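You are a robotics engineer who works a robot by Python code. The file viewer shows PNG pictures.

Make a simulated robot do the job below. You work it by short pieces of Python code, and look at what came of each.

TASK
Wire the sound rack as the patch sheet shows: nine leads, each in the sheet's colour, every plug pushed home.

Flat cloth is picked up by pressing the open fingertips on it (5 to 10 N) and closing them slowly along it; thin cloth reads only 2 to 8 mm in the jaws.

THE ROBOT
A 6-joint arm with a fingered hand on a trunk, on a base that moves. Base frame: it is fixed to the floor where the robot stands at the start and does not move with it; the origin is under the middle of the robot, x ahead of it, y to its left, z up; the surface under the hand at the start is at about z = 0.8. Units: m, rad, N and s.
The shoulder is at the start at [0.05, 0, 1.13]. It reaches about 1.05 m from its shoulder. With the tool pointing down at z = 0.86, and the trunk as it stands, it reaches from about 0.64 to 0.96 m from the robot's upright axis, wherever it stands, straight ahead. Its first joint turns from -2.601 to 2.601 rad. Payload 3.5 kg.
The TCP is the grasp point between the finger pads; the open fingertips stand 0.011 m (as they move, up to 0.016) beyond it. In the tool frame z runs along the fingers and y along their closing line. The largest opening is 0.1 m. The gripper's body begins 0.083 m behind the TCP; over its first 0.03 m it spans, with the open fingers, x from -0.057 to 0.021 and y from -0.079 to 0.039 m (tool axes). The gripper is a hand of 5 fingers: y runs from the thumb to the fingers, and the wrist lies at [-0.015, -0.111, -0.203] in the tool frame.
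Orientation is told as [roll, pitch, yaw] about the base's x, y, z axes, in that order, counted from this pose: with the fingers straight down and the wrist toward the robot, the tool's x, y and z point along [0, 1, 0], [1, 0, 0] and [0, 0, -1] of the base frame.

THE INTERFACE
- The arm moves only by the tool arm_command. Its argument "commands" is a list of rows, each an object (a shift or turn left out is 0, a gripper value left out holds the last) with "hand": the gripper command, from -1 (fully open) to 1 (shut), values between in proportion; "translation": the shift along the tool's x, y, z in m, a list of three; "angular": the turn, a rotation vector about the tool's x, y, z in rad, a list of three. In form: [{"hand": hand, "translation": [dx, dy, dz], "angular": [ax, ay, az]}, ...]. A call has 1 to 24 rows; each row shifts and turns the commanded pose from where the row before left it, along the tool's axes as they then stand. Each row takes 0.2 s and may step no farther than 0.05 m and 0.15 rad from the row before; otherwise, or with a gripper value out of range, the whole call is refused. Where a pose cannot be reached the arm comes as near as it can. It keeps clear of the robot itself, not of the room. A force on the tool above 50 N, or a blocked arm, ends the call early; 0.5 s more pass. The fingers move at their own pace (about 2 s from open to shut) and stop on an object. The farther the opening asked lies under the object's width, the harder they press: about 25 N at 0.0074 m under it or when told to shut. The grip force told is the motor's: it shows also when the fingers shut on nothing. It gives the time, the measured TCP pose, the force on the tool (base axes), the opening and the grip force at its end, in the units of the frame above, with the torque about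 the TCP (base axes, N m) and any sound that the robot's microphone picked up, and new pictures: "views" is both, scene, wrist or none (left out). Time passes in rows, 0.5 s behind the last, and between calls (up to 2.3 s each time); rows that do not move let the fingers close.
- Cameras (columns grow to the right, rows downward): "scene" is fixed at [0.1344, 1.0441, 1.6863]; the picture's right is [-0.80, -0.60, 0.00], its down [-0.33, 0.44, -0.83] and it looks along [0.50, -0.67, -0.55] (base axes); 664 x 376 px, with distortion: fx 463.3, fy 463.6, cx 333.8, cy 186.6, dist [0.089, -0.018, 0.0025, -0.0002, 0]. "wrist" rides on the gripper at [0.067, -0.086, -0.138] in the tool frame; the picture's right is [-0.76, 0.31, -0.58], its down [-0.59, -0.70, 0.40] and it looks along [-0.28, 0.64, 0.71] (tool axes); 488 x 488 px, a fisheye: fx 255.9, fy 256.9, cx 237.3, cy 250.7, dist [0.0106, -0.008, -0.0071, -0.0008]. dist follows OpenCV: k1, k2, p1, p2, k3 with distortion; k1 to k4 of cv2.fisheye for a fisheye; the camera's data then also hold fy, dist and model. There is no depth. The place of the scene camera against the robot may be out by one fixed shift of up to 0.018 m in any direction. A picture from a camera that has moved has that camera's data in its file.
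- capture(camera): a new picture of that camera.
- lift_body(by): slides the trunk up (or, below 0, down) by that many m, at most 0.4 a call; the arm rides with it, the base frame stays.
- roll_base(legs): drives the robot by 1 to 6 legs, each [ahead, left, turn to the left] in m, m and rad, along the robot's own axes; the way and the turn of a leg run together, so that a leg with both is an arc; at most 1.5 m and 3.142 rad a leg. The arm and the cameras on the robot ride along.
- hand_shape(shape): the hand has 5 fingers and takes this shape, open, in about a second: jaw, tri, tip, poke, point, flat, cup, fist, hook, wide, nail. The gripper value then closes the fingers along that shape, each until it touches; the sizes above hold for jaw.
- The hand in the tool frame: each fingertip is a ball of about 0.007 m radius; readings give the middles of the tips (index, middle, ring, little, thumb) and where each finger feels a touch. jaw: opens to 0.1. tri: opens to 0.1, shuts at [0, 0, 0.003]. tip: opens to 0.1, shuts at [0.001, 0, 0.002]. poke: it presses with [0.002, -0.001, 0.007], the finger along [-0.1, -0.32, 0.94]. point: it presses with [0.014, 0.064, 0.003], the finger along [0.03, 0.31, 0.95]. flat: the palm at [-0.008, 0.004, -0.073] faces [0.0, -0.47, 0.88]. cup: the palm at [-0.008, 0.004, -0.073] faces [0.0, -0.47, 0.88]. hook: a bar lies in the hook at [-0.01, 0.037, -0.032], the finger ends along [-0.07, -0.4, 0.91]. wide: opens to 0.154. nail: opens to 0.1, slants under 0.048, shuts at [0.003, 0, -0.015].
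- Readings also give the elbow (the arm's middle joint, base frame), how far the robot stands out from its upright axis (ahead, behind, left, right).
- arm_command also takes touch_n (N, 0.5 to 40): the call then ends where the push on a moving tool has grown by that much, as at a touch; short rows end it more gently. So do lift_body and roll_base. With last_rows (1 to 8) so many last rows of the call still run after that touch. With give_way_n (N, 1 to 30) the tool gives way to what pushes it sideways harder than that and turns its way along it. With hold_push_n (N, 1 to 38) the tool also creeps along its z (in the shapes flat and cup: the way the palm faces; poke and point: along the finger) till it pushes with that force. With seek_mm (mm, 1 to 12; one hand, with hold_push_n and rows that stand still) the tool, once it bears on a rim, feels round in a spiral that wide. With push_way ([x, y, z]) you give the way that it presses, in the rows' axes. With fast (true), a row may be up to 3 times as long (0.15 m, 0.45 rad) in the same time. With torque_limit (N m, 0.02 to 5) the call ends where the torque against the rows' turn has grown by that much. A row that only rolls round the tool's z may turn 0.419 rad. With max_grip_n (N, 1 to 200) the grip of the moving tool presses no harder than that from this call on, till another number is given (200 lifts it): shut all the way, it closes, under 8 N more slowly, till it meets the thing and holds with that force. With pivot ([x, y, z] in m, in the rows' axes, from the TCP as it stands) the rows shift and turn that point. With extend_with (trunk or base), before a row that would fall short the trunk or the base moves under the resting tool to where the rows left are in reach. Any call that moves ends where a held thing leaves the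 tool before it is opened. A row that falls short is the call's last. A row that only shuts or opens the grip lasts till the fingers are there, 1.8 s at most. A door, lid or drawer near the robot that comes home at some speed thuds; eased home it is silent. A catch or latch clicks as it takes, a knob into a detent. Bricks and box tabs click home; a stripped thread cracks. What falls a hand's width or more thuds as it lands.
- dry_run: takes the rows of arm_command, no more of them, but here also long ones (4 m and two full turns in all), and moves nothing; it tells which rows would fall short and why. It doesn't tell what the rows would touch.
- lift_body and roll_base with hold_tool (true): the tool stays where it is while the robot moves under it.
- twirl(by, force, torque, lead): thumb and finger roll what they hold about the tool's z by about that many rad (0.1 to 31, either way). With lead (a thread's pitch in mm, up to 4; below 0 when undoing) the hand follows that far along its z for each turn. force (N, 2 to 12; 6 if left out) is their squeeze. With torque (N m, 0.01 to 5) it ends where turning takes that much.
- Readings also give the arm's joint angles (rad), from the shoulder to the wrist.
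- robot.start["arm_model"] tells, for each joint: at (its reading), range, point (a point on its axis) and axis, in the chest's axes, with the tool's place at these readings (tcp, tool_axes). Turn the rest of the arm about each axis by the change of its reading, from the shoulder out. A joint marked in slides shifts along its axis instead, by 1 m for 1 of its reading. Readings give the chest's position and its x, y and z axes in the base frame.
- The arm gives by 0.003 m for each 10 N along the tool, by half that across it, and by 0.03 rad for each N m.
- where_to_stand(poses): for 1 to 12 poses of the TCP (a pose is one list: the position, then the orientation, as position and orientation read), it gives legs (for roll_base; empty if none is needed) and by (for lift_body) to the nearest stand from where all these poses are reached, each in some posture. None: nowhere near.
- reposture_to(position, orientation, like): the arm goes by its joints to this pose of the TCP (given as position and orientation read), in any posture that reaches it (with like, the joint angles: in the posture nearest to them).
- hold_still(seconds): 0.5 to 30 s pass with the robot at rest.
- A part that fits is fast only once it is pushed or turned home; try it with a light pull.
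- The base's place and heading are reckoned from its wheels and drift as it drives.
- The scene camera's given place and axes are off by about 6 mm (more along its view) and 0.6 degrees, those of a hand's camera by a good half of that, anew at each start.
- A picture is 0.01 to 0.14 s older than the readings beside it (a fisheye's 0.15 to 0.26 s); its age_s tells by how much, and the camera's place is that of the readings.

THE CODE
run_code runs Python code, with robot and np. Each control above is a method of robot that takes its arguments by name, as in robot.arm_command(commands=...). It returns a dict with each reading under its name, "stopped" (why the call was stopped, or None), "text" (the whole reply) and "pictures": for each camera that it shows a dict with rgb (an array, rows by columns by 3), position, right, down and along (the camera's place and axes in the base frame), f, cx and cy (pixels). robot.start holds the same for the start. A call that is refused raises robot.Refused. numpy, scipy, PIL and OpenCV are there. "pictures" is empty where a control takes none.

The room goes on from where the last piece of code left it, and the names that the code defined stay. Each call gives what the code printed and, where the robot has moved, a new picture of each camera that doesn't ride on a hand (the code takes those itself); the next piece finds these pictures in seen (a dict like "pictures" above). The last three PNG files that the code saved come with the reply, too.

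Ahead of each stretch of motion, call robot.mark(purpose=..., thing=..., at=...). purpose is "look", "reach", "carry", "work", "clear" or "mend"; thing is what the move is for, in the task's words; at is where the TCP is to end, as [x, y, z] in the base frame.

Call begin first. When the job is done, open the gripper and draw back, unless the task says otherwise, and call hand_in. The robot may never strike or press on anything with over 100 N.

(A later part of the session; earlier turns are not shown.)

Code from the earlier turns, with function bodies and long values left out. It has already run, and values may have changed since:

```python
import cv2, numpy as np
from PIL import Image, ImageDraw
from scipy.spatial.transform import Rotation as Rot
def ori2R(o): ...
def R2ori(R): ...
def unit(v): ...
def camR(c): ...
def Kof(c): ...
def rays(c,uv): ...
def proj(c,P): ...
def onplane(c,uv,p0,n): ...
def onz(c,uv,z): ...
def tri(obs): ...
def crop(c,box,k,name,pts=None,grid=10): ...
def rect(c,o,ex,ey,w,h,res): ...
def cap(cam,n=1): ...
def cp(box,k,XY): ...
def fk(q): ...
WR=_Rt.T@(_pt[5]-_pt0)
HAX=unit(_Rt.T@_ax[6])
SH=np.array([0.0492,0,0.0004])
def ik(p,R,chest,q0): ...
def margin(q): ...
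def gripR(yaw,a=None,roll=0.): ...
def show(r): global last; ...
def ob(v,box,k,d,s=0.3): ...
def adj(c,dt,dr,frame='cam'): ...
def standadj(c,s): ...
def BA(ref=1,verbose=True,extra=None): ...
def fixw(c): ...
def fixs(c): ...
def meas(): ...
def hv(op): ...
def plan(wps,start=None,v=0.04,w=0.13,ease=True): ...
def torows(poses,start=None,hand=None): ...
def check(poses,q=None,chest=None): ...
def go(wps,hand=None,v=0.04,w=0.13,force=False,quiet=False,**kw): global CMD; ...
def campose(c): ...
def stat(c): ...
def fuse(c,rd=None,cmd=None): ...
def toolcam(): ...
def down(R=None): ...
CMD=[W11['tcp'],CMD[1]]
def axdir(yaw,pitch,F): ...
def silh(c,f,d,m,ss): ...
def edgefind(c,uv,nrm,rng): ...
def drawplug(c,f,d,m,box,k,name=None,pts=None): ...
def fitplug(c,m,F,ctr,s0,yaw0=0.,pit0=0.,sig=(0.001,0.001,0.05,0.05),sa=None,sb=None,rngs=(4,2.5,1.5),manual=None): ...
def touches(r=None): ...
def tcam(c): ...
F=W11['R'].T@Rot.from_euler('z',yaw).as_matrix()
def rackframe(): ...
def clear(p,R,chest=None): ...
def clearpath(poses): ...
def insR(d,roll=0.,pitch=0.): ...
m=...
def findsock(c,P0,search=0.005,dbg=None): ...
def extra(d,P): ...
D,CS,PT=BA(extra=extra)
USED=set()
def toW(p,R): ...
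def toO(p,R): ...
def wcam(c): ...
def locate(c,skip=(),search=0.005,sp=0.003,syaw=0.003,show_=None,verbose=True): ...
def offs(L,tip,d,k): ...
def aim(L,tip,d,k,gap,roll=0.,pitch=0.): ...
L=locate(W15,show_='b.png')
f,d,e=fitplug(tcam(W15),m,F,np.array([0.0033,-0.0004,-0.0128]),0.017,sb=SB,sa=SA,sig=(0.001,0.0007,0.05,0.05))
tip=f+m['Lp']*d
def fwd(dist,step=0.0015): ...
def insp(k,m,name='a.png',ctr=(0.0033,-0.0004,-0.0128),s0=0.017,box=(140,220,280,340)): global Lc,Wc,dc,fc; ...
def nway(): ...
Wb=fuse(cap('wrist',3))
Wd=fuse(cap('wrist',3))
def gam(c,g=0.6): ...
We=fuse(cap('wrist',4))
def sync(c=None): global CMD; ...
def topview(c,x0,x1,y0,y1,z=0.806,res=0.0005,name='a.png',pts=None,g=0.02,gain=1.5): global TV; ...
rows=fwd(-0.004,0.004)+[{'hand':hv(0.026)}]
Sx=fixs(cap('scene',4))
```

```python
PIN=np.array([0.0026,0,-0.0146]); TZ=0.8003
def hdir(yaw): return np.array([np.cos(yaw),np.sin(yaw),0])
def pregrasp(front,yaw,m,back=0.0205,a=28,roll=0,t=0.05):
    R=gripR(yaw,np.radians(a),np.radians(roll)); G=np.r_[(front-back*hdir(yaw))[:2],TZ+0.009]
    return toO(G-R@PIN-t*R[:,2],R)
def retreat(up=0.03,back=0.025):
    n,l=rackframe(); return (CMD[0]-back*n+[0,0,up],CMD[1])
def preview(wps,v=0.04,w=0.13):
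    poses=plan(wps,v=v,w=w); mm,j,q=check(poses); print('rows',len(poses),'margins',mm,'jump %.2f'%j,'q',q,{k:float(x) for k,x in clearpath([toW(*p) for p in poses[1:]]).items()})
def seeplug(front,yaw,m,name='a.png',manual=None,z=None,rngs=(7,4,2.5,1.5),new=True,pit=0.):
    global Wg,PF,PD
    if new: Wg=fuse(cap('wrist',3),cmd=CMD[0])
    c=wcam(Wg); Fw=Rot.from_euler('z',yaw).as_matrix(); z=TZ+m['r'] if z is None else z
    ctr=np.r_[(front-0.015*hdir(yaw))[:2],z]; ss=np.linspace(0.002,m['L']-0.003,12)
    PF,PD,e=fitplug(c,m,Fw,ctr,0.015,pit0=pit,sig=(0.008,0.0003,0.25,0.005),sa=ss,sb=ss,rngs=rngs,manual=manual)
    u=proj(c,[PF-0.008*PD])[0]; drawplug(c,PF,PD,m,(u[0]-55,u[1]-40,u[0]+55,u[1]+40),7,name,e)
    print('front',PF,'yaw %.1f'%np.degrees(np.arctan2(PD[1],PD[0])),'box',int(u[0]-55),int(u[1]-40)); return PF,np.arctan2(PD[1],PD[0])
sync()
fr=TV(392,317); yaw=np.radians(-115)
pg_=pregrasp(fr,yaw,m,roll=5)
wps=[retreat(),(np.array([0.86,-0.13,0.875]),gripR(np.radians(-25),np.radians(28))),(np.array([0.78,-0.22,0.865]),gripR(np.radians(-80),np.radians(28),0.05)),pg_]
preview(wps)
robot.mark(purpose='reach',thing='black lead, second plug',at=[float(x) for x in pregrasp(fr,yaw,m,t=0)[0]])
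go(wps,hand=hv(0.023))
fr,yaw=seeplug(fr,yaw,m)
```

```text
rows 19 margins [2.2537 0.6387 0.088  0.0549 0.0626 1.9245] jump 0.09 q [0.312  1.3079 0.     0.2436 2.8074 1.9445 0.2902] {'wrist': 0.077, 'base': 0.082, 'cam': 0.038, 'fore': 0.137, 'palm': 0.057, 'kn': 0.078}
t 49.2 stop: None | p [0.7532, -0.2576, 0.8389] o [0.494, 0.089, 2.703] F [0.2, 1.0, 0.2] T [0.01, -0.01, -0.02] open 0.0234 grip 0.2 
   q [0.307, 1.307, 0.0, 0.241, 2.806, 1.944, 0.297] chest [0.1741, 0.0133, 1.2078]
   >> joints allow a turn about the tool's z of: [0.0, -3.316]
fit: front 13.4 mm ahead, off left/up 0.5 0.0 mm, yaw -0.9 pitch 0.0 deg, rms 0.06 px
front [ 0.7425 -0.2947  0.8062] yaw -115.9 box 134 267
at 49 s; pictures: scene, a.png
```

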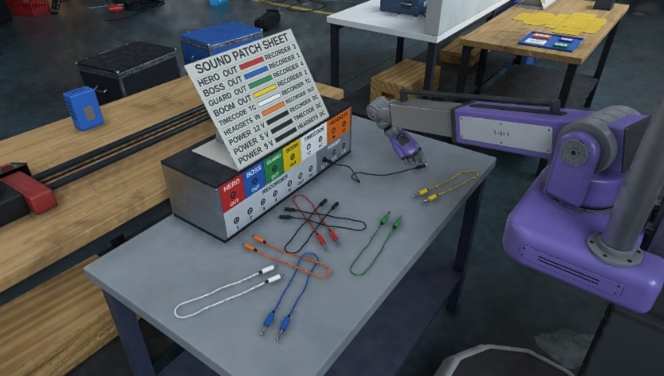

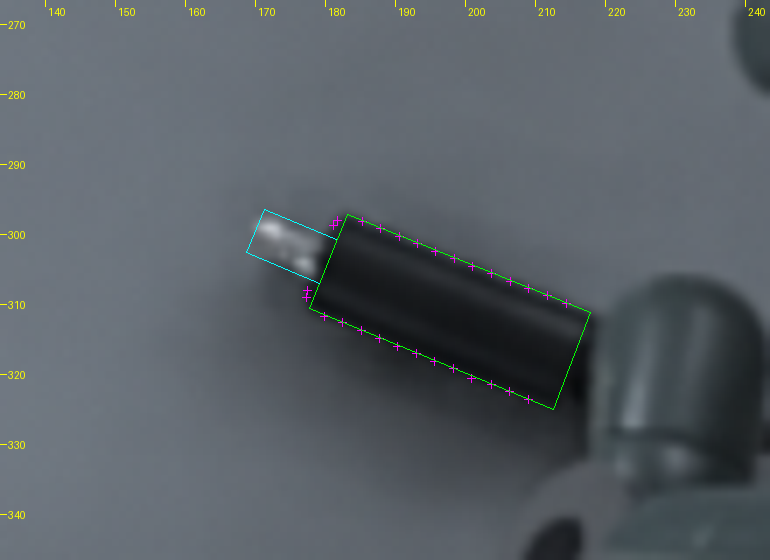

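```python
def grasp(front,yaw,m,back=0.0205,a=28,roll=0.5,name='a.png',lift=0.024,liftroll=None,gyaw=None,zc=0.0,sq=200):
    global F,Wh,CMD,Wq
    gy=yaw if gyaw is None else gyaw
    R=gripR(gy,np.radians(a),np.radians(roll)); G=np.r_[(front-back*hdir(yaw))[:2],TZ+0.009+zc]
    p=G-R@PIN
    go([toO(p+[0,0,0.016]-0.003*hdir(yaw),R),toO(p+[0,0,0.0015],R)],v=0.012,max_grip_n=5)
    if last['stopped']: return False
    show(robot.arm_command(commands=[{},{},{},{'hand':1.0},{'hand':1.0}],max_grip_n=5,hold_push_n=3,push_way=down()))
    Wq=sync(fuse(cap('wrist',2))); t=touches()
    F=toW(Wq['tcp'],Wq['R'])[1].T@Rot.from_euler('z',yaw).as_matrix()
    print('pinch height',(Wq['tcp']+Wq['tips'][[0,4]]@Wq['R'].T)[:,2])
    ok=t[0] is not None and t[4] is not None and last['opening']>0.003
    if not ok:
        crop(gam(Wq),(170,240,290,340),7,name); print('NO GRIP'); return False
    return True
def lift(lift=0.024,R=None,sq=200):
    go([(CMD[0]+[0,0,lift],CMD[1] if R is None else R)],v=0.008,force=True)
    if last['stopped']: return False
    show(robot.arm_command(commands=[{'hand':1.0}],max_grip_n=sq)); return True
def inhand(m,name='a.png',ctr=(0.0021,-0.0008,-0.0107),s0=0.0205,c=None,manual=None,rngs=(5,3,2,1.5),sig=(0.001,0.0007,0.05,0.05)):
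    global Wh,f,d,tip,CTR,S0_
    Wh=c or fuse(cap('wrist',3),cmd=CMD[0]); CTR=np.array(ctr)
    sa=np.linspace(0.002,max(0.004,s0-0.0095),7); sb=np.r_[np.linspace(0.002,s0-0.007,7),np.linspace(min(s0+0.005,m['L']-0.002),m['L']-0.0015,3)]
    f,d,e=fitplug(tcam(Wh),m,F,CTR,s0,sa=sa,sb=sb,sig=sig,rngs=rngs,manual=manual); tip=f+m['Lp']*d; S0_=(f-CTR)@d
    if name: return drawplug(gam(tcam(Wh)),f,d,m,(155,250,275,325),7,name,e)
if grasp(fr,yaw,m):
    robot.mark(purpose='carry',thing='black lead plug to RECORDER DC',at=[0.975,0.022,0.84])
    lift(R=gripR(yaw,np.radians(28),np.radians(2))); print(last['fingertips'])
    inhand(m)
```

```text
t 51.4 stop: None | p [0.7478, -0.2794, 0.7967] o [0.492, 0.01, 2.684] F [0.0, -0.4, 0.5] T [0.0, 0.0, -0.01] open 0.0234 grip 0.1 
   q [0.344, 1.25, 0.0, 0.271, 2.801, 1.957, 0.269] chest [0.1741, 0.0133, 1.2078]
   >> joints allow a turn about the tool's z of: [0.0, -3.316]
t 54.0 stop: None | p [0.7479, -0.2784, 0.7936] o [0.492, 0.01, 2.684] F [1.2, 0.8, 2.3] T [0.0, -0.02, 0.0] open 0.0053 grip 5.4 
   q [0.344, 1.246, 0.0, 0.272, 2.801, 1.951, 0.271] chest [0.1741, 0.0133, 1.2078]
   >> mean force: [0.42, 0.14, 1.15]
   >> touch: [[0.0042, 0.0047, -0.0142], -, -, -, [0.0029, -0.006, -0.0118]]
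   >> joints allow a turn about the tool's z of: [0.0, -3.316]
pinch height [0.8099 0.8093]
t 55.3 stop: None | p [0.7493, -0.2808, 0.8163] o [0.485, 0.034, 2.693] F [0.3, 1.3, -0.5] T [0.0, -0.01, -0.05] open 0.0051 grip 5.0 
   q [0.344, 1.276, 0.0, 0.26, 2.8, 1.957, 0.258] chest [0.1741, 0.0132, 1.2078]
   >> touch: [[0.004, 0.0043, -0.0135], -, -, -, [0.0027, -0.0067, -0.0137]]
   >> joints allow a turn about the tool's z of: [0.0, -3.316]
t 56.0 stop: None | p [0.7495, -0.2807, 0.8161] o [0.485, 0.034, 2.693] F [-0.2, -0.8, 0.5] T [-0.05, -0.02, 0.01] open 0.0029 grip 24.9 
   q [0.344, 1.276, 0.0, 0.26, 2.8, 1.957, 0.258] chest [0.1741, 0.0132, 1.2078]
   >> mean force: [-0.26, -0.25, -0.54]
   >> touch: [[0.0029, 0.0043, -0.0135], -, -, -, [0.0033, -0.0074, -0.0116]]
   >> joints allow a turn about the tool's z of: [0.0, -3.316]
[[0.0049, 0.0073, -0.0166], [-0.0077, -0.0155, -0.0472], [-0.0232, -0.0203, -0.0535], [-0.032, -0.0165, -0.0616], [0.0025, -0.0117, -0.014]]
fit: front 20.1 mm ahead, off left/up 1.2 -0.2 mm, yaw -1.9 pitch 1.2 deg, rms 0.27 px
at 56 s; pictures: scene, a.png
```

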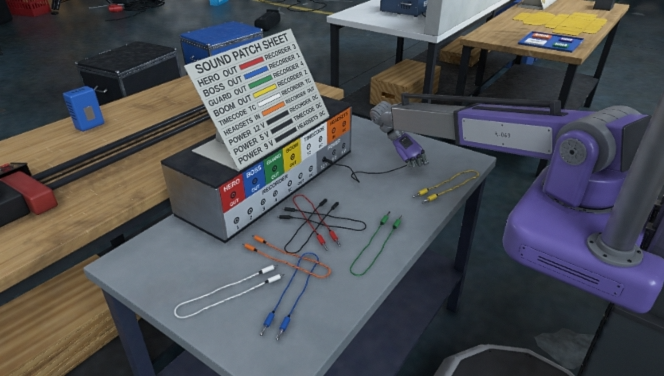

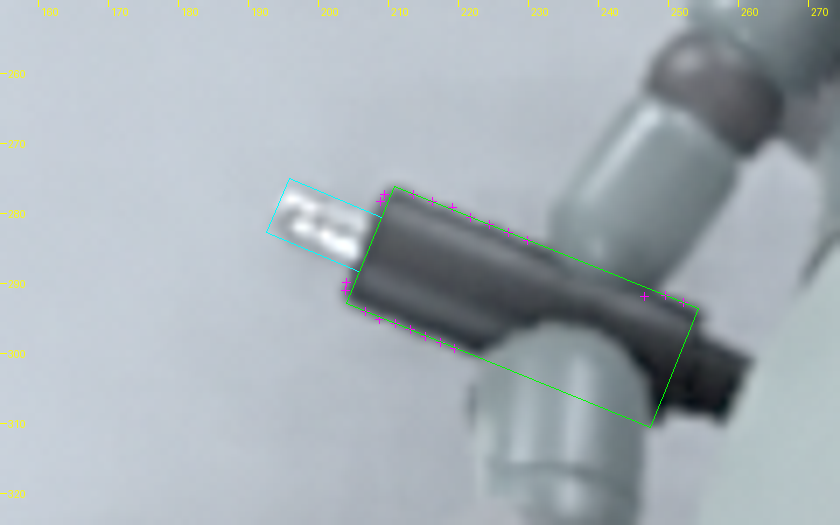

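```python
def front_of(k,gap,roll=0.,dz=0.,dl=0.,pitch=0.):
    n,l=rackframe(); Rt=insR(d,roll,pitch); return toO(PT[k]-gap*n+dl*l+[0,0,dz]-Rt@tip,Rt)
def look(k,m,name='a.png',refit=True,**kw):
    global L,Wl
    Wl=fuse(cap('wrist',3),cmd=CMD[0]); L=locate(Wl,**kw)
    if refit: inhand(m,None,CTR,S0_,c=Wl,rngs=(3,2,1.5))
    e=offs(L,tip,d,k); n,l=rackframe()
    if name: drawplug(gam(L),L['tcp']+L['R']@f,L['R']@d,m,(120,225,275,330),6,name,proj(L,[PT[k],PT[k]+(e@n)*n]))
    return e
k='R_DC'
wps=[(np.array([0.77,-0.19,0.86]),gripR(np.radians(-65),np.radians(28))),(np.array([0.84,-0.02,0.865]),gripR(np.radians(-12),np.radians(28))),front_of(k,0.05,dz=0.004),front_of(k,0.012)]
preview(wps,0.035,0.12); go(wps,v=0.035,w=0.12)
look(k,m)
```

```text
rows 21 margins [2.237  0.6022 0.0775 0.0914 0.0595 2.0423] jump 0.08 q [-0.1759  1.2781  0.      0.1893  2.3228  1.0669 -0.9597] {'wrist': 0.077, 'base': 0.079, 'cam': 0.028, 'fore': 0.137, 'palm': 0.052, 'kn': 0.071}
t 61.3 stop: None | p [0.9658, 0.0195, 0.841] o [0.47, 0.001, -1.509] F [-0.1, -0.6, 0.3] T [0.02, 0.01, 0.02] open 0.0013 grip 25.0 
   q [-0.176, 1.279, 0.0, 0.188, 2.323, 1.065, -0.962] chest [0.1747, 0.012, 1.2084]
   >> touch: [[0.0032, 0.0047, -0.0121], -, -, -, [0.0027, -0.0064, -0.0104]]
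   >> joints allow a turn about the tool's z of: [1.047, -1.222]
locate ['T_TC', 'T_DC', 'H_IN', 'R_TC', 'R_OUT', 'R_DC'] shift mm [-1.4 -0.4  0.3] rot deg [-0.01 -0.01  0.03] max res px 0.17
fit: front 20.3 mm ahead, off left/up 1.0 -0.4 mm, yaw -4.1 pitch 1.1 deg, rms 0.16 px
pin vs R_DC: gap 12.6 left -2.9 up 0.1 mm; axis yaw -2.1 pitch -0.2 deg
at 61 s; pictures: scene, a.png
```

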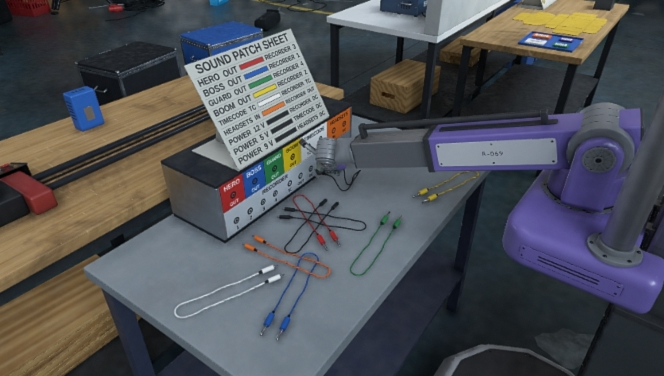

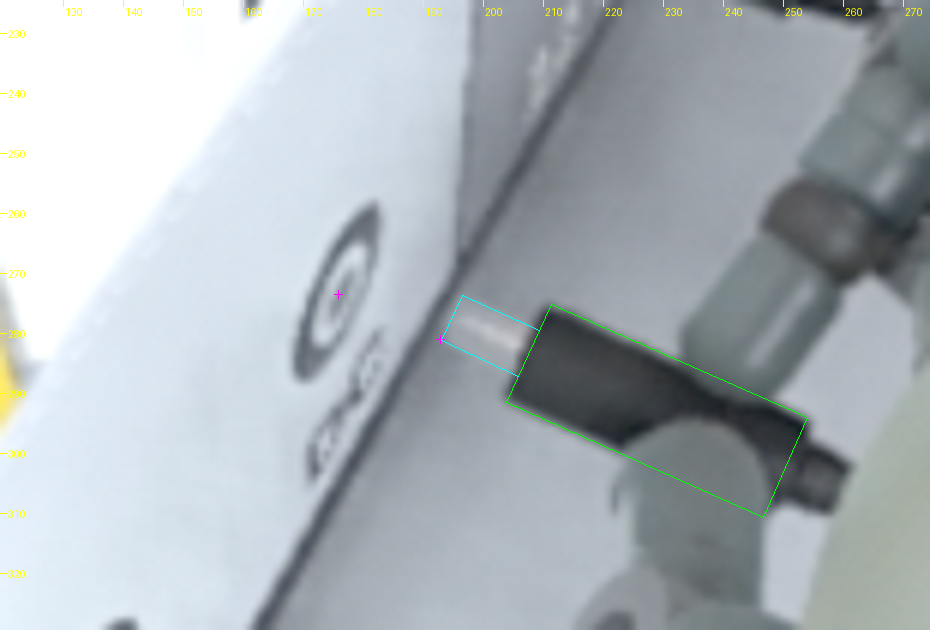

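```python
SIG=(0.001,0.0007,0.03,0.06)
def refit(m,sig=SIG): inhand(m,None,CTR,S0_,c=Wl,rngs=(3,2,1.5),sig=sig)
def enter(k,m,tn=4,roll=0.,pitch=0.,dl=0.,dz=0.,step=0.0025):
    """feed in till first resistance; returns depth of the pin by the arm's travel"""
    global Lprev,Wprev
    n,l=rackframe(); o=dl*l+[0,0,dz]
    a1=aim(L,tip,d,k,0.003,roll,pitch); a2=aim(L,tip,d,k,-m['Lp']-0.001,roll,pitch); a1=(a1[0]+o,a1[1]); a2=(a2[0]+o,a2[1])
    ps=plan([a1],v=0.005,ease=False)+plan([a2],start=a1,v=step,ease=False)
    show(robot.arm_command(commands=torows(ps),touch_n=tn))
    return depth(k,m)
def depth(k,m,name=None,fit=False):
    global Wc,Lc
    Wc=fuse(cap('wrist',3)); Lc=locate(Wc,skip=[k],verbose=False)
    if not Lc['obs']:
        Lc['tcp']=L['tcp']+(wcam(Wc)['position']-wcam(Wl)['position'])
    e=offs(Lc,tip,d,k)
    if name: drawplug(gam(Lc),Lc['tcp']+Lc['R']@f,Lc['R']@d,m,(165,245,275,325),7,name,proj(Lc,[PT[k]]))
    return e@rackframe()[0]
def pushhome(k,m,dep,tn=14,extra_=0.011,name='a.png'):
    r=show(robot.arm_command(commands=fwd(max(0,m['Lp']-dep)+extra_,0.002),touch_n=tn)); 
    global Wc
    Wc=fuse(cap('wrist',3)); crop(gam(Wc),(185,255,275,325),8,name); return 'snap' in r['text']
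refit(m); offs(L,tip,d,k)
robot.mark(purpose='work',thing='black lead plug into RECORDER DC',at=[0.99,0.022,0.84])
dep=enter(k,m); print('depth',dep)
if dep>0.002: print(pushhome(k,m,dep))
else: depth(k,m,'a.png')
```

```text
fit: front 20.3 mm ahead, off left/up 0.9 -0.4 mm, yaw -2.1 pitch 4.0 deg, rms 0.17 px
pin vs R_DC: gap 12.6 left -2.0 up 1.6 mm; axis yaw -0.1 pitch 2.7 deg
t 63.2 stop: stopped in row 7: the force on the tool changed by as much as was asked; the commanded pose now lies on the row's line, as far along as the tool got | p [0.9808, 0.023, 0.8394] o [0.426, 0.003, -1.509] F [1.3, 1.3, 1.3] T [-0.01, -0.01, 0.04] open 0.0013 grip 24.8 
   q [-0.176, 1.293, 0.0, 0.209, 2.354, 1.103, -1.011] chest [0.1748, 0.0122, 1.2085]
   >> touch: [[0.003, 0.005, -0.012], -, -, -, [0.0028, -0.0058, -0.0105]]
   >> joints allow a turn about the tool's z of: [1.047, -1.222]
   >> stopped in row 7: the force on the tool changed by as much as was asked; the commanded pose now lies on the row's line, as far along as the tool got
pin vs R_DC: gap -2.9 left 0.8 up -1.1 mm; axis yaw -0.1 pitch 0.2 deg
depth 0.002947324175227164
t 65.4 stop: stopped in row 8: the force on the tool changed by as much as was asked; the commanded pose now lies on the row's line, as far along as the tool got | p [0.9893, 0.0231, 0.841] o [0.427, 0.0, -1.511] F [-3.1, 1.5, 2.2] T [-0.04, -0.05, 0.0] open 0.0013 grip 24.7 
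   q [-0.175, 1.297, 0.0, 0.216, 2.354, 1.105, -1.016] chest [0.1743, 0.0122, 1.2085]
   >> touch: [[0.0023, 0.0054, -0.012], -, -, -, [0.0033, -0.0062, -0.0101]]
   >> joints allow a turn about the tool's z of: [1.047, -1.222]
   >> heard: snap
   >> stopped in row 8: the force on the tool changed by as much as was asked; the commanded pose now lies on the row's line, as far along as the tool got
True
at 65 s; pictures: scene, a.png
```

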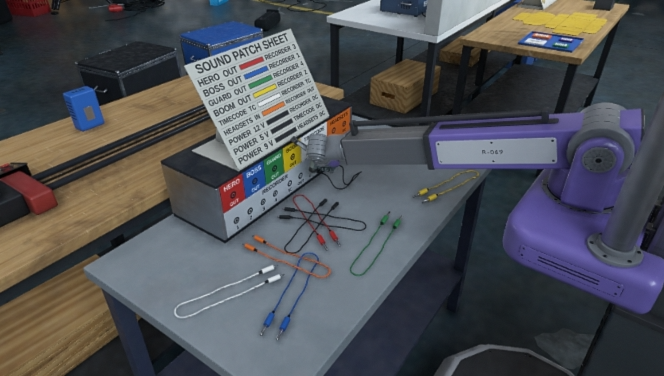

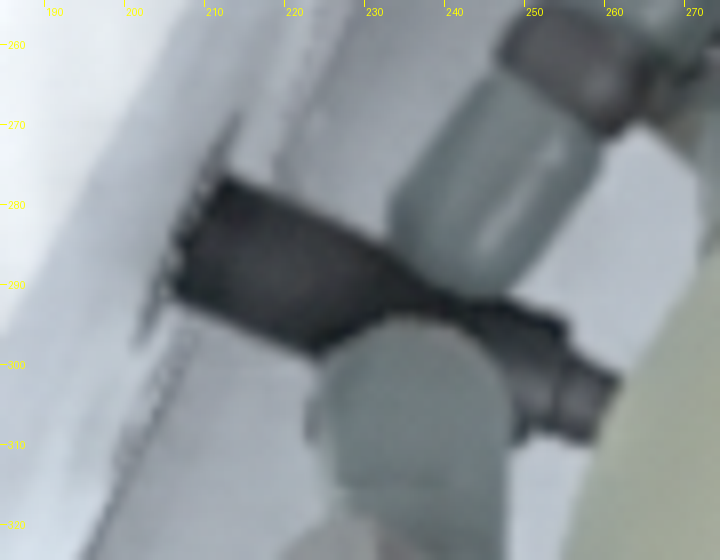

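```python
def release(k,op=0.026,thing=None):
    USED.add(k); n,l=rackframe(); p,_=meas()
    robot.mark(purpose='clear',thing=thing or 'plug in '+k,at=[float(x) for x in p-0.025*n+[0,0,0.03]])
    Fn=-np.array(last['contact_force'])@n
    show(robot.arm_command(commands=fwd(-max(0.0005,Fn*0.0003),0.01)+[{'hand':hv(op)}])); sync()
release('R_DC',0.024,'black lead plug in RECORDER DC')
Sx=fixs(cap('scene',5)); topview(Sx,0.62,1.02,0.0,0.48,res=0.0004)
```

```text
t 67.2 stop: None | p [0.9879, 0.0211, 0.8403] o [0.425, 0.002, -1.511] F [-0.5, 0.1, 0.5] T [-0.04, 0.02, -0.01] open 0.0244 grip 0.1 
   q [-0.173, 1.297, 0.0, 0.216, 2.356, 1.105, -1.018] chest [0.1748, 0.012, 1.2084]
   >> joints allow a turn about the tool's z of: [1.047, -1.222]
at 67 s; pictures: scene, a.png
```

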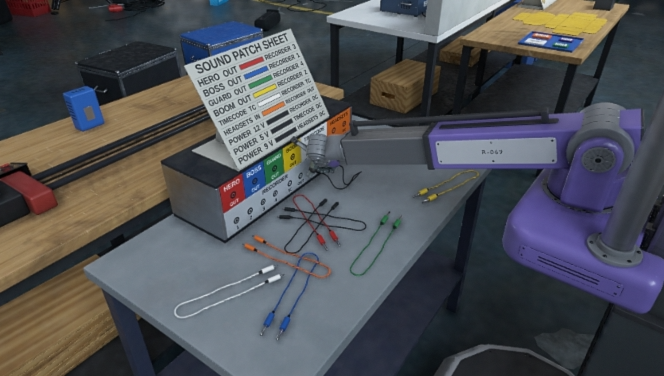

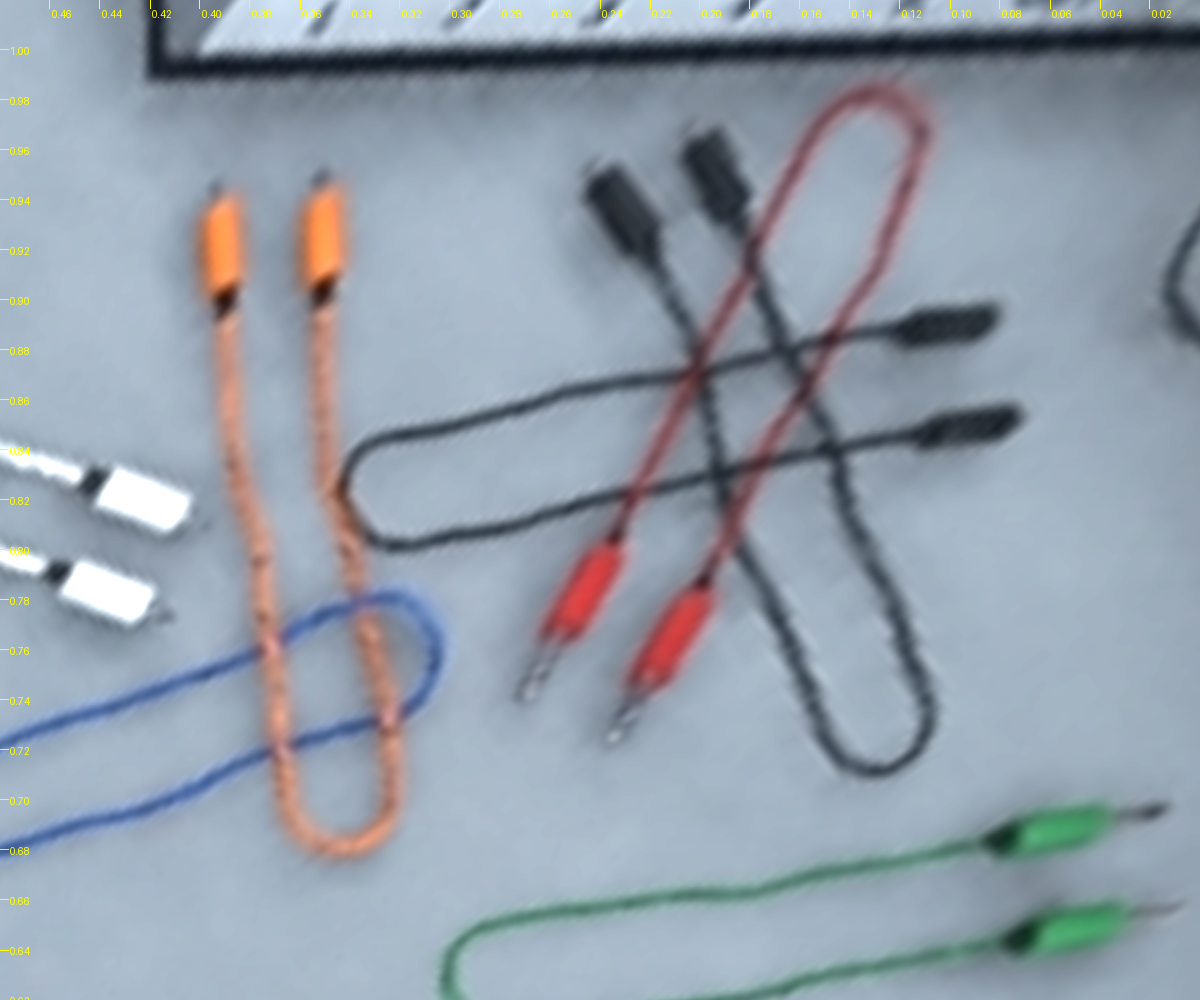

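```python
fr=TV(702,135); yaw=np.radians(22)
robot.mark(purpose='reach',thing='black lead plug (5 V)',at=[float(x) for x in pregrasp(fr,yaw,m,t=0)[0]])
wps=[retreat(),(np.array([0.925,0.075,0.875]),gripR(np.radians(8),np.radians(28)))]
preview(wps); go(wps,hand=hv(0.023))
Wx=wcam(fuse(cap('wrist',4),cmd=CMD[0]))
topview(Wx,0.76,1.0,0.05,0.30,z=0.804,res=0.00025)
crop(Wx,(0,0,488,488),2,'b.png',grid=50)
```

```text
rows 4 margins [2.2987 0.644  0.1288 0.5036 0.8853 1.977 ] jump 0.04 q [-0.2669  1.3072  0.      0.1407  2.3242  1.0833 -0.9601] {'wrist': 0.109, 'base': 0.086, 'cam': 0.041, 'fore': 0.173, 'palm': 0.06, 'kn': 0.08}
t 68.6 stop: None | p [0.9254, 0.0778, 0.8753] o [0.487, -0.005, -1.431] F [-0.1, 0.3, -0.3] T [-0.04, 0.01, -0.02] open 0.023 grip 0.1 
   q [-0.272, 1.311, 0.0, 0.141, 2.321, 1.087, -0.96] chest [0.1746, 0.0121, 1.2084]
   >> joints allow a turn about the tool's z of: [1.047, -1.222]
at 69 s; pictures: scene, a.png, b.png
```

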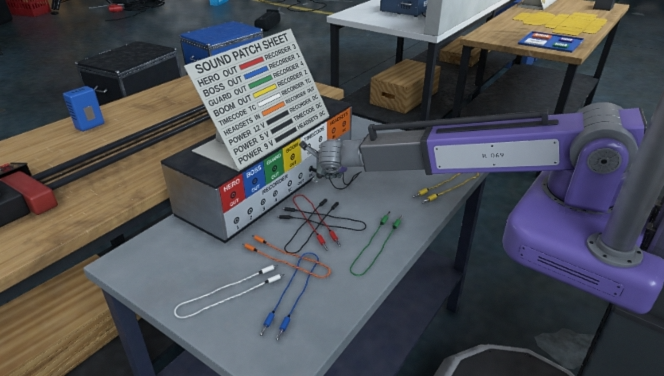

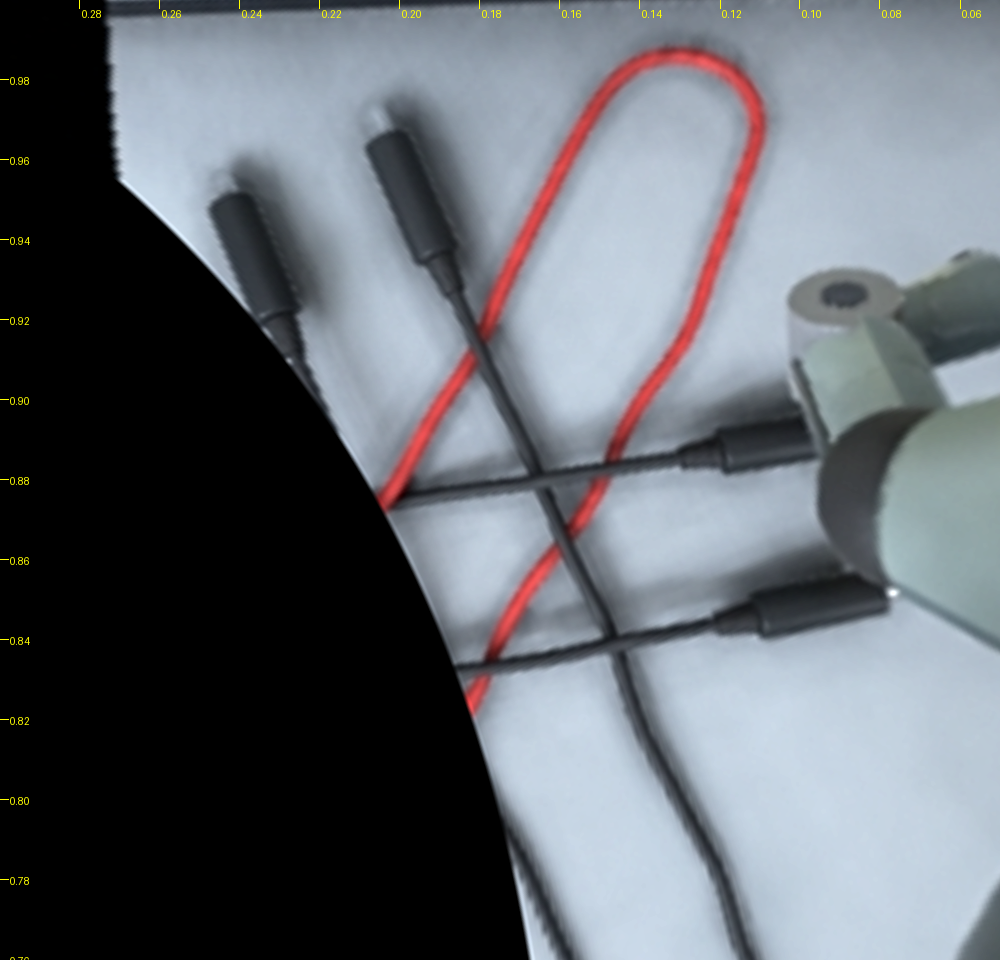

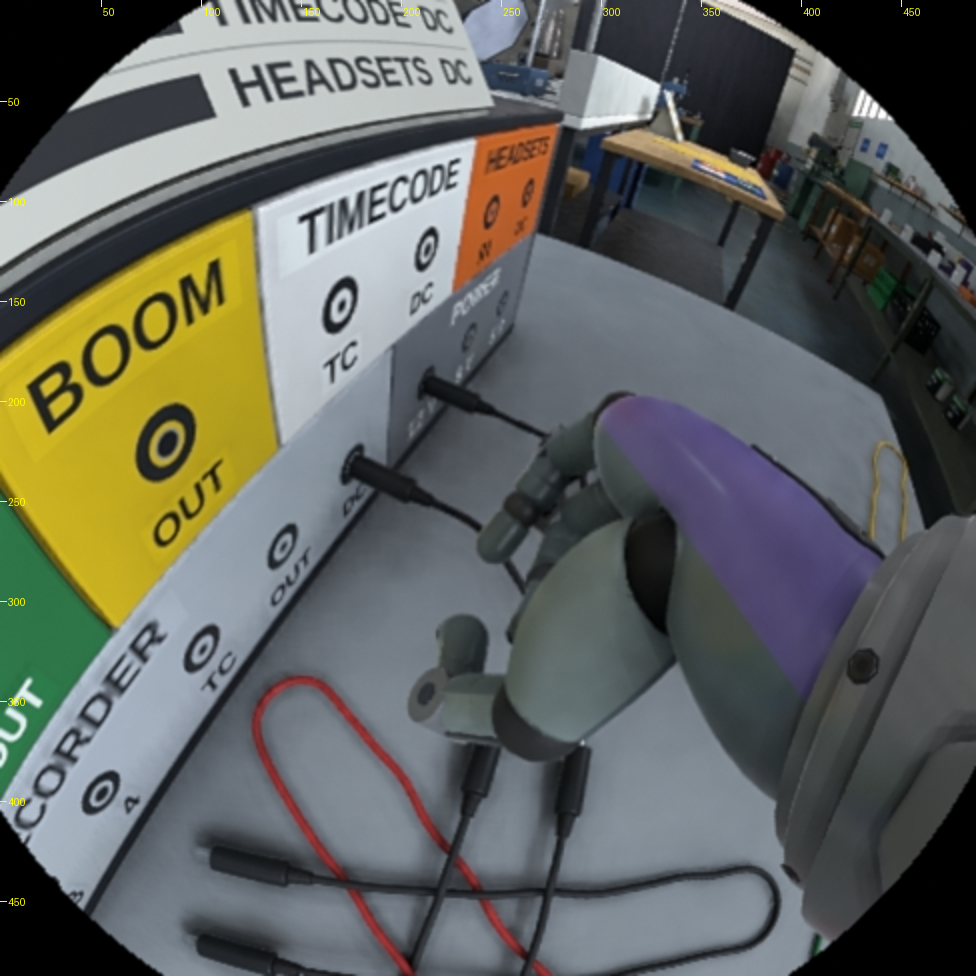

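```python
crop(gam(Wx,0.7),(160,415,290,488),10,'a.png')
crop(gam(Sx,0.7),(295,202,335,237),26,'b.png',grid=5)
```

```text
at 69 s; pictures: a.png, b.png
```

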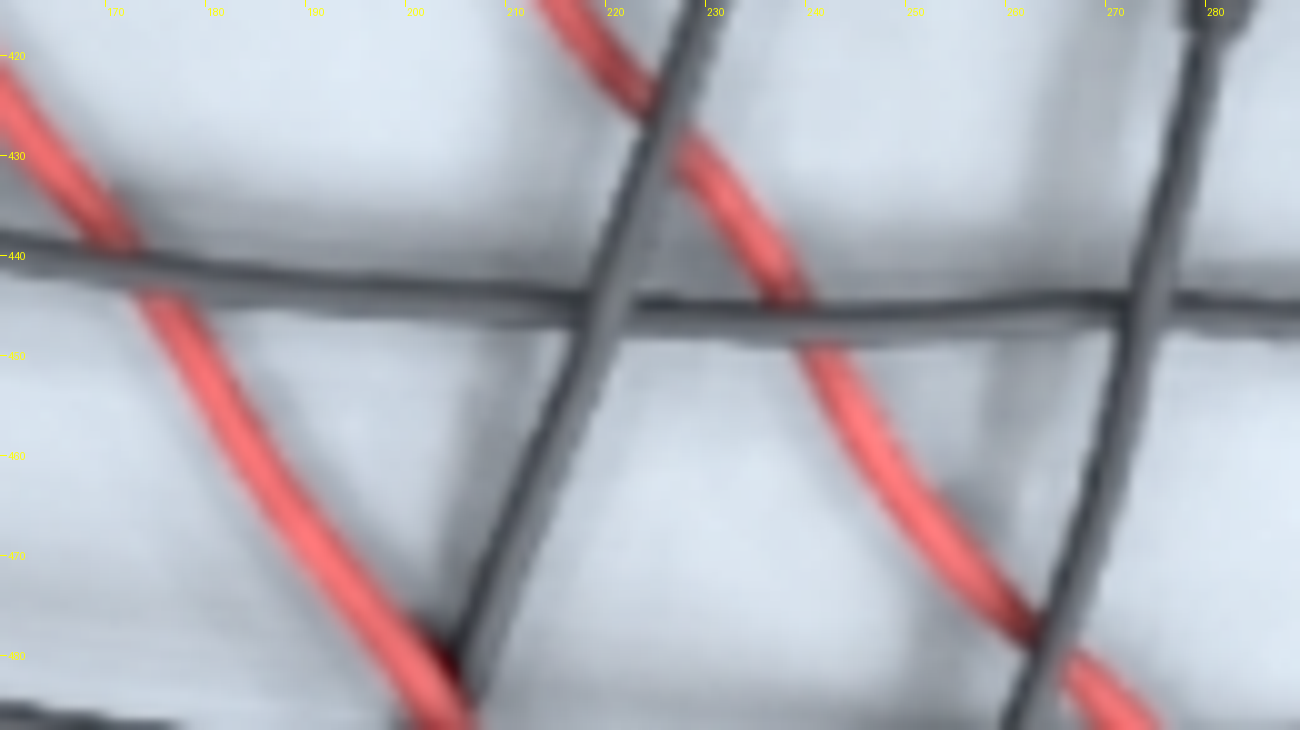

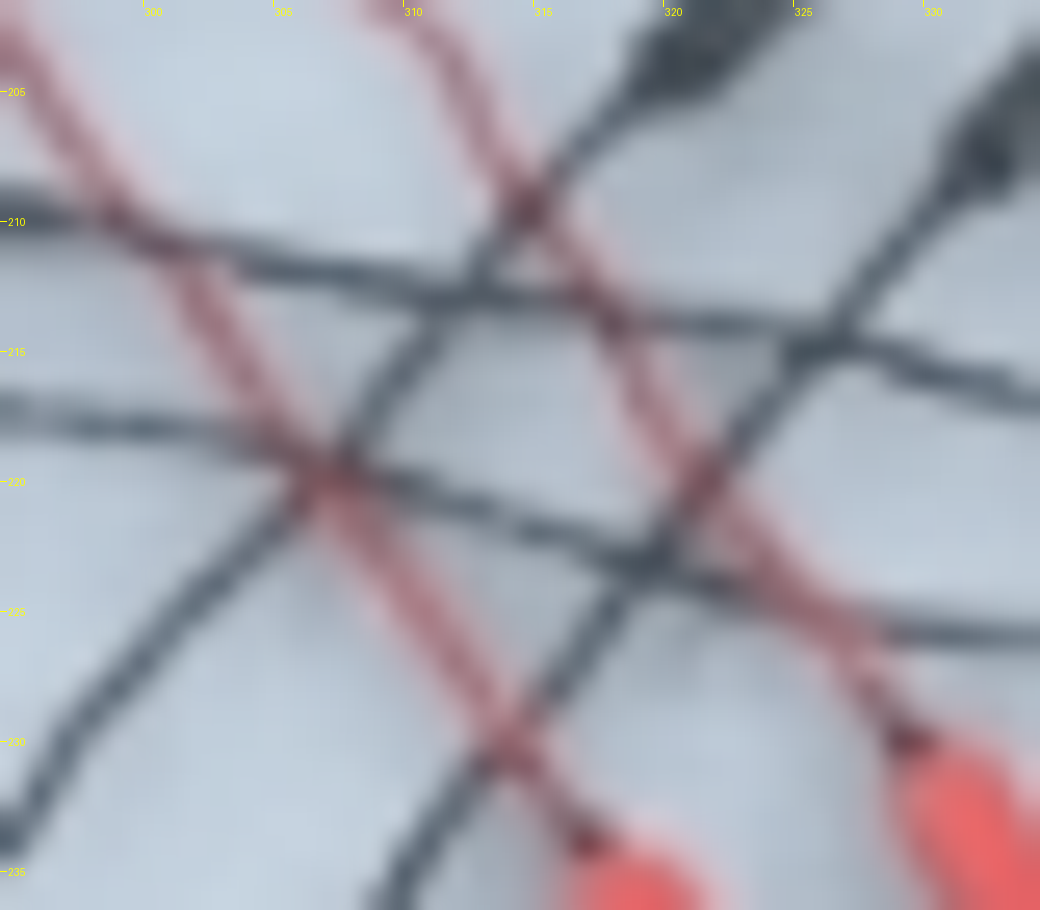

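```python
Sx=fixs(cap('scene',4)); p,R=meas(); w=p+R@WR; u=unit(w-np.array(last['chest position'])-SH)
pts=[w,w+0.06*R@HAX,p+R@np.array([0.070,-0.094,-0.146]),w-0.09*u,w+0.04*u]
crop(gam(Sx,0.8),(285,110,385,190),11,'a.png',pts=proj(Sx,pts)); print('mm per px',np.linalg.norm(w-Sx['position'])/463*1e3)
topview(Wx,0.76,1.0,0.05,0.30,z=0.804,res=0.00025,name=None)
frM=TV(888,591); print(frM)
for gy,ro in ((-80,0),(-72,0),(-72,3),(-65,2)):
    pp=pregrasp(frM,np.radians(gy),m,roll=ro,t=0); q=ik(*pp,last['chest position'],[0,1.3,0,.25,2.6,1.8,0]); print(gy,ro,margin(q),{k:round(float(x),3) for k,x in clear(*pp).items()})
for gy,ro in ((-60,0),(-50,0),(-50,3),(-45,2)):
    pp=pregrasp(np.array([0.893,0.083,0.806]),np.radians(gy),m,roll=ro,t=0); q=ik(*pp,last['chest position'],[0,1.3,0,.25,2.6,1.8,0]); print(gy,ro,margin(q),{k:round(float(x),3) for k,x in clear(*pp).items()})
```

```text
mm per px 2.7002340378444263
[0.8522 0.078  0.804 ]
-80 0 [2.2834 0.5944 0.0276 0.0617 0.0345 2.7441] {'wrist': 0.008, 'base': 0.046, 'cam': 0.044, 'fore': 0.066, 'palm': 0.096, 'kn': 0.161}
-72 0 [2.2612 0.5878 0.0433 0.1384 0.082  2.853 ] {'wrist': 0.028, 'base': 0.062, 'cam': 0.05, 'fore': 0.086, 'palm': 0.107, 'kn': 0.17}
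-72 3 [2.2613 0.5913 0.0531 0.1312 0.1268 2.8325] {'wrist': 0.036, 'base': 0.068, 'cam': 0.057, 'fore': 0.094, 'palm': 0.11, 'kn': 0.172}
-65 2 [2.2446 0.5835 0.065  0.1939 0.1609 2.931 ] {'wrist': 0.052, 'base': 0.08, 'cam': 0.061, 'fore': 0.109, 'palm': 0.119, 'kn': 0.179}
-60 0 [2.2441 0.5926 0.0319 0.2522 0.1616 2.9777] {'wrist': 0.02, 'base': 0.047, 'cam': 0.02, 'fore': 0.077, 'palm': 0.083, 'kn': 0.142}
-50 0 [2.2267 0.5819 0.0568 0.3297 0.2513 2.8547] {'wrist': 0.049, 'base': 0.069, 'cam': 0.033, 'fore': 0.105, 'palm': 0.096, 'kn': 0.151}
-50 3 [2.2309 0.5856 0.0661 0.3106 0.2942 2.8723] {'wrist': 0.056, 'base': 0.073, 'cam': 0.039, 'fore': 0.112, 'palm': 0.098, 'kn': 0.152}
-45 2 [2.2235 0.5785 0.0758 0.3508 0.3289 2.8065] {'wrist': 0.068, 'base': 0.083, 'cam': 0.043, 'fore': 0.124, 'palm': 0.103, 'kn': 0.155}
at 69 s; pictures: a.png
```

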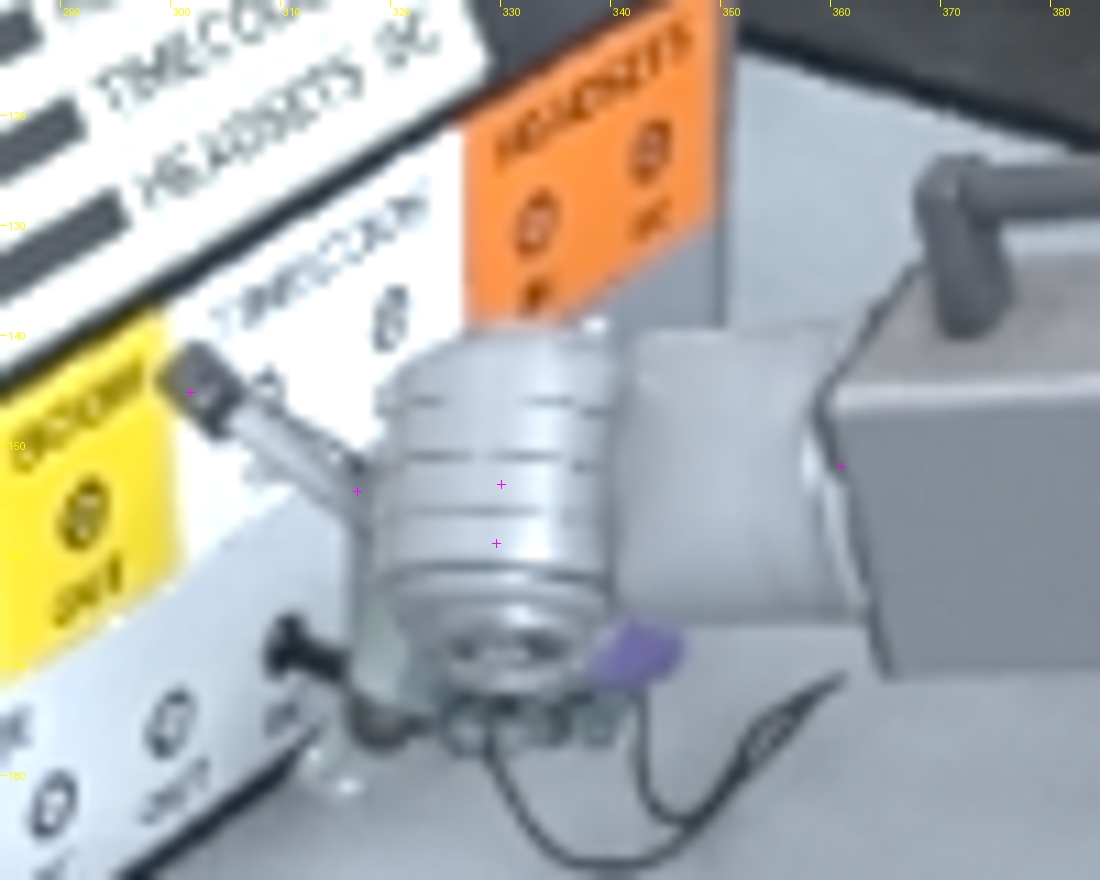

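```python
fr=frM.copy(); yaw=np.radians(-79)
robot.mark(purpose='reach',thing='black lead plug (5 V)',at=[float(x) for x in pregrasp(fr,yaw,m,t=0)[0]])
wps=[(np.array([0.865,0.10,0.87]),gripR(np.radians(-25),np.radians(28),0.03)),pregrasp(fr,np.radians(-76),m,roll=4)]
preview(wps); go(wps)
fr,yaw=seeplug(fr,yaw,m)
crop(gam(Wg,0.8),(0,0,488,488),2,'b.png',grid=50)
```

```text
rows 13 margins [2.1906 0.6446 0.062  0.0819 0.0541 2.0977] jump 0.11 q [-0.3269  1.3144  0.      0.2696  2.7804  1.953   0.24  ] {'wrist': 0.038, 'base': 0.07, 'cam': 0.065, 'fore': 0.1, 'palm': 0.11, 'kn': 0.133}
t 71.5 stop: None | p [0.8393, 0.1166, 0.8392] o [0.494, 0.065, -2.897] F [0.6, -0.3, -0.4] T [-0.04, -0.02, -0.03] open 0.0228 grip 0.0 
   q [-0.332, 1.316, 0.0, 0.269, 2.779, 1.958, 0.241] chest [0.1748, 0.0124, 1.2084]
   >> joints allow a turn about the tool's z of: [0.175, -3.316]
fit: front 12.9 mm ahead, off left/up 0.4 -0.0 mm, yaw -1.5 pitch 0.0 deg, rms 0.15 px
front [0.8519 0.0801 0.8062] yaw -80.5 box 134 267
at 71 s; pictures: scene, a.png, b.png
```

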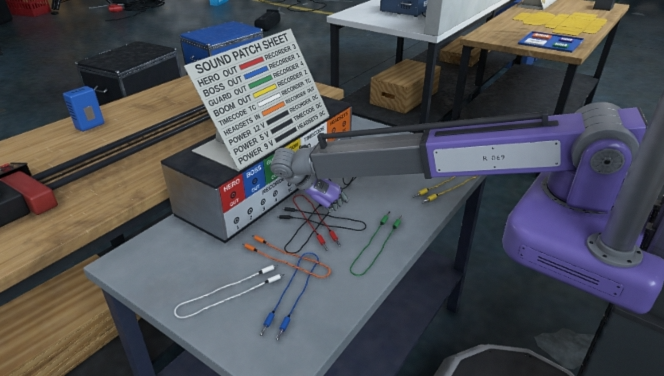

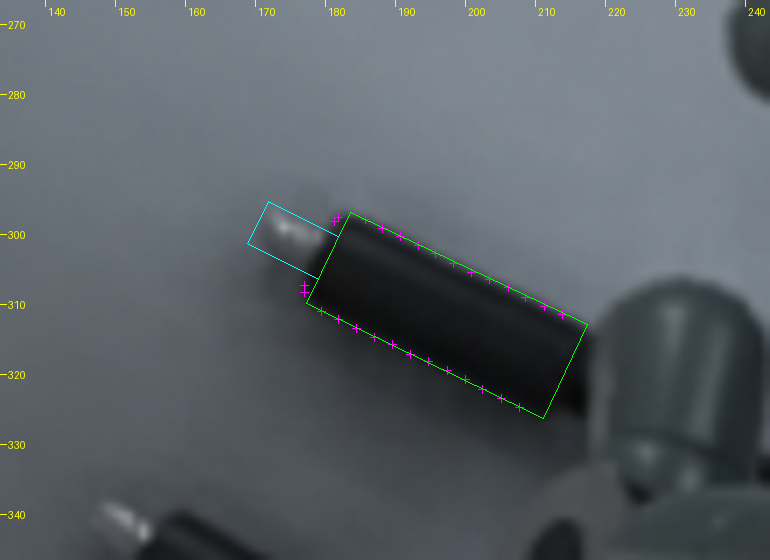

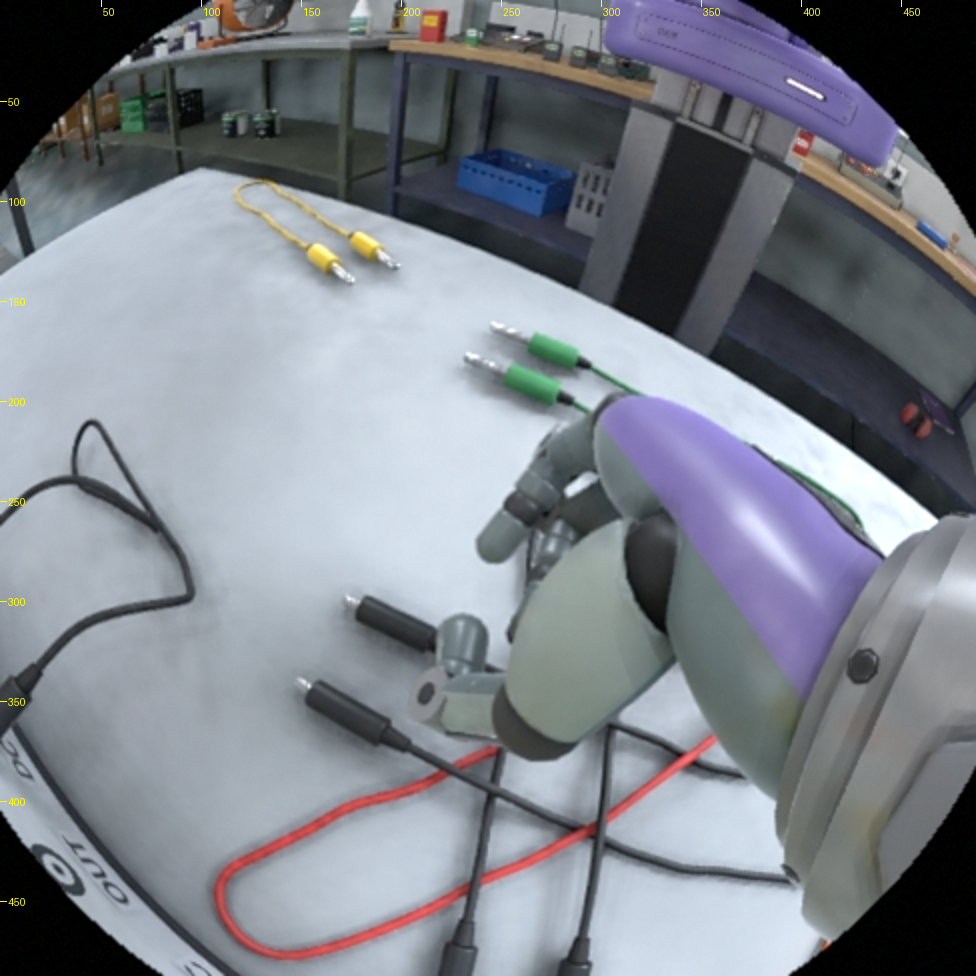

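```python
crop(gam(Wg,0.8),(230,345,400,460),7,'a.png')
```

```text
at 71 s; pictures: a.png
```

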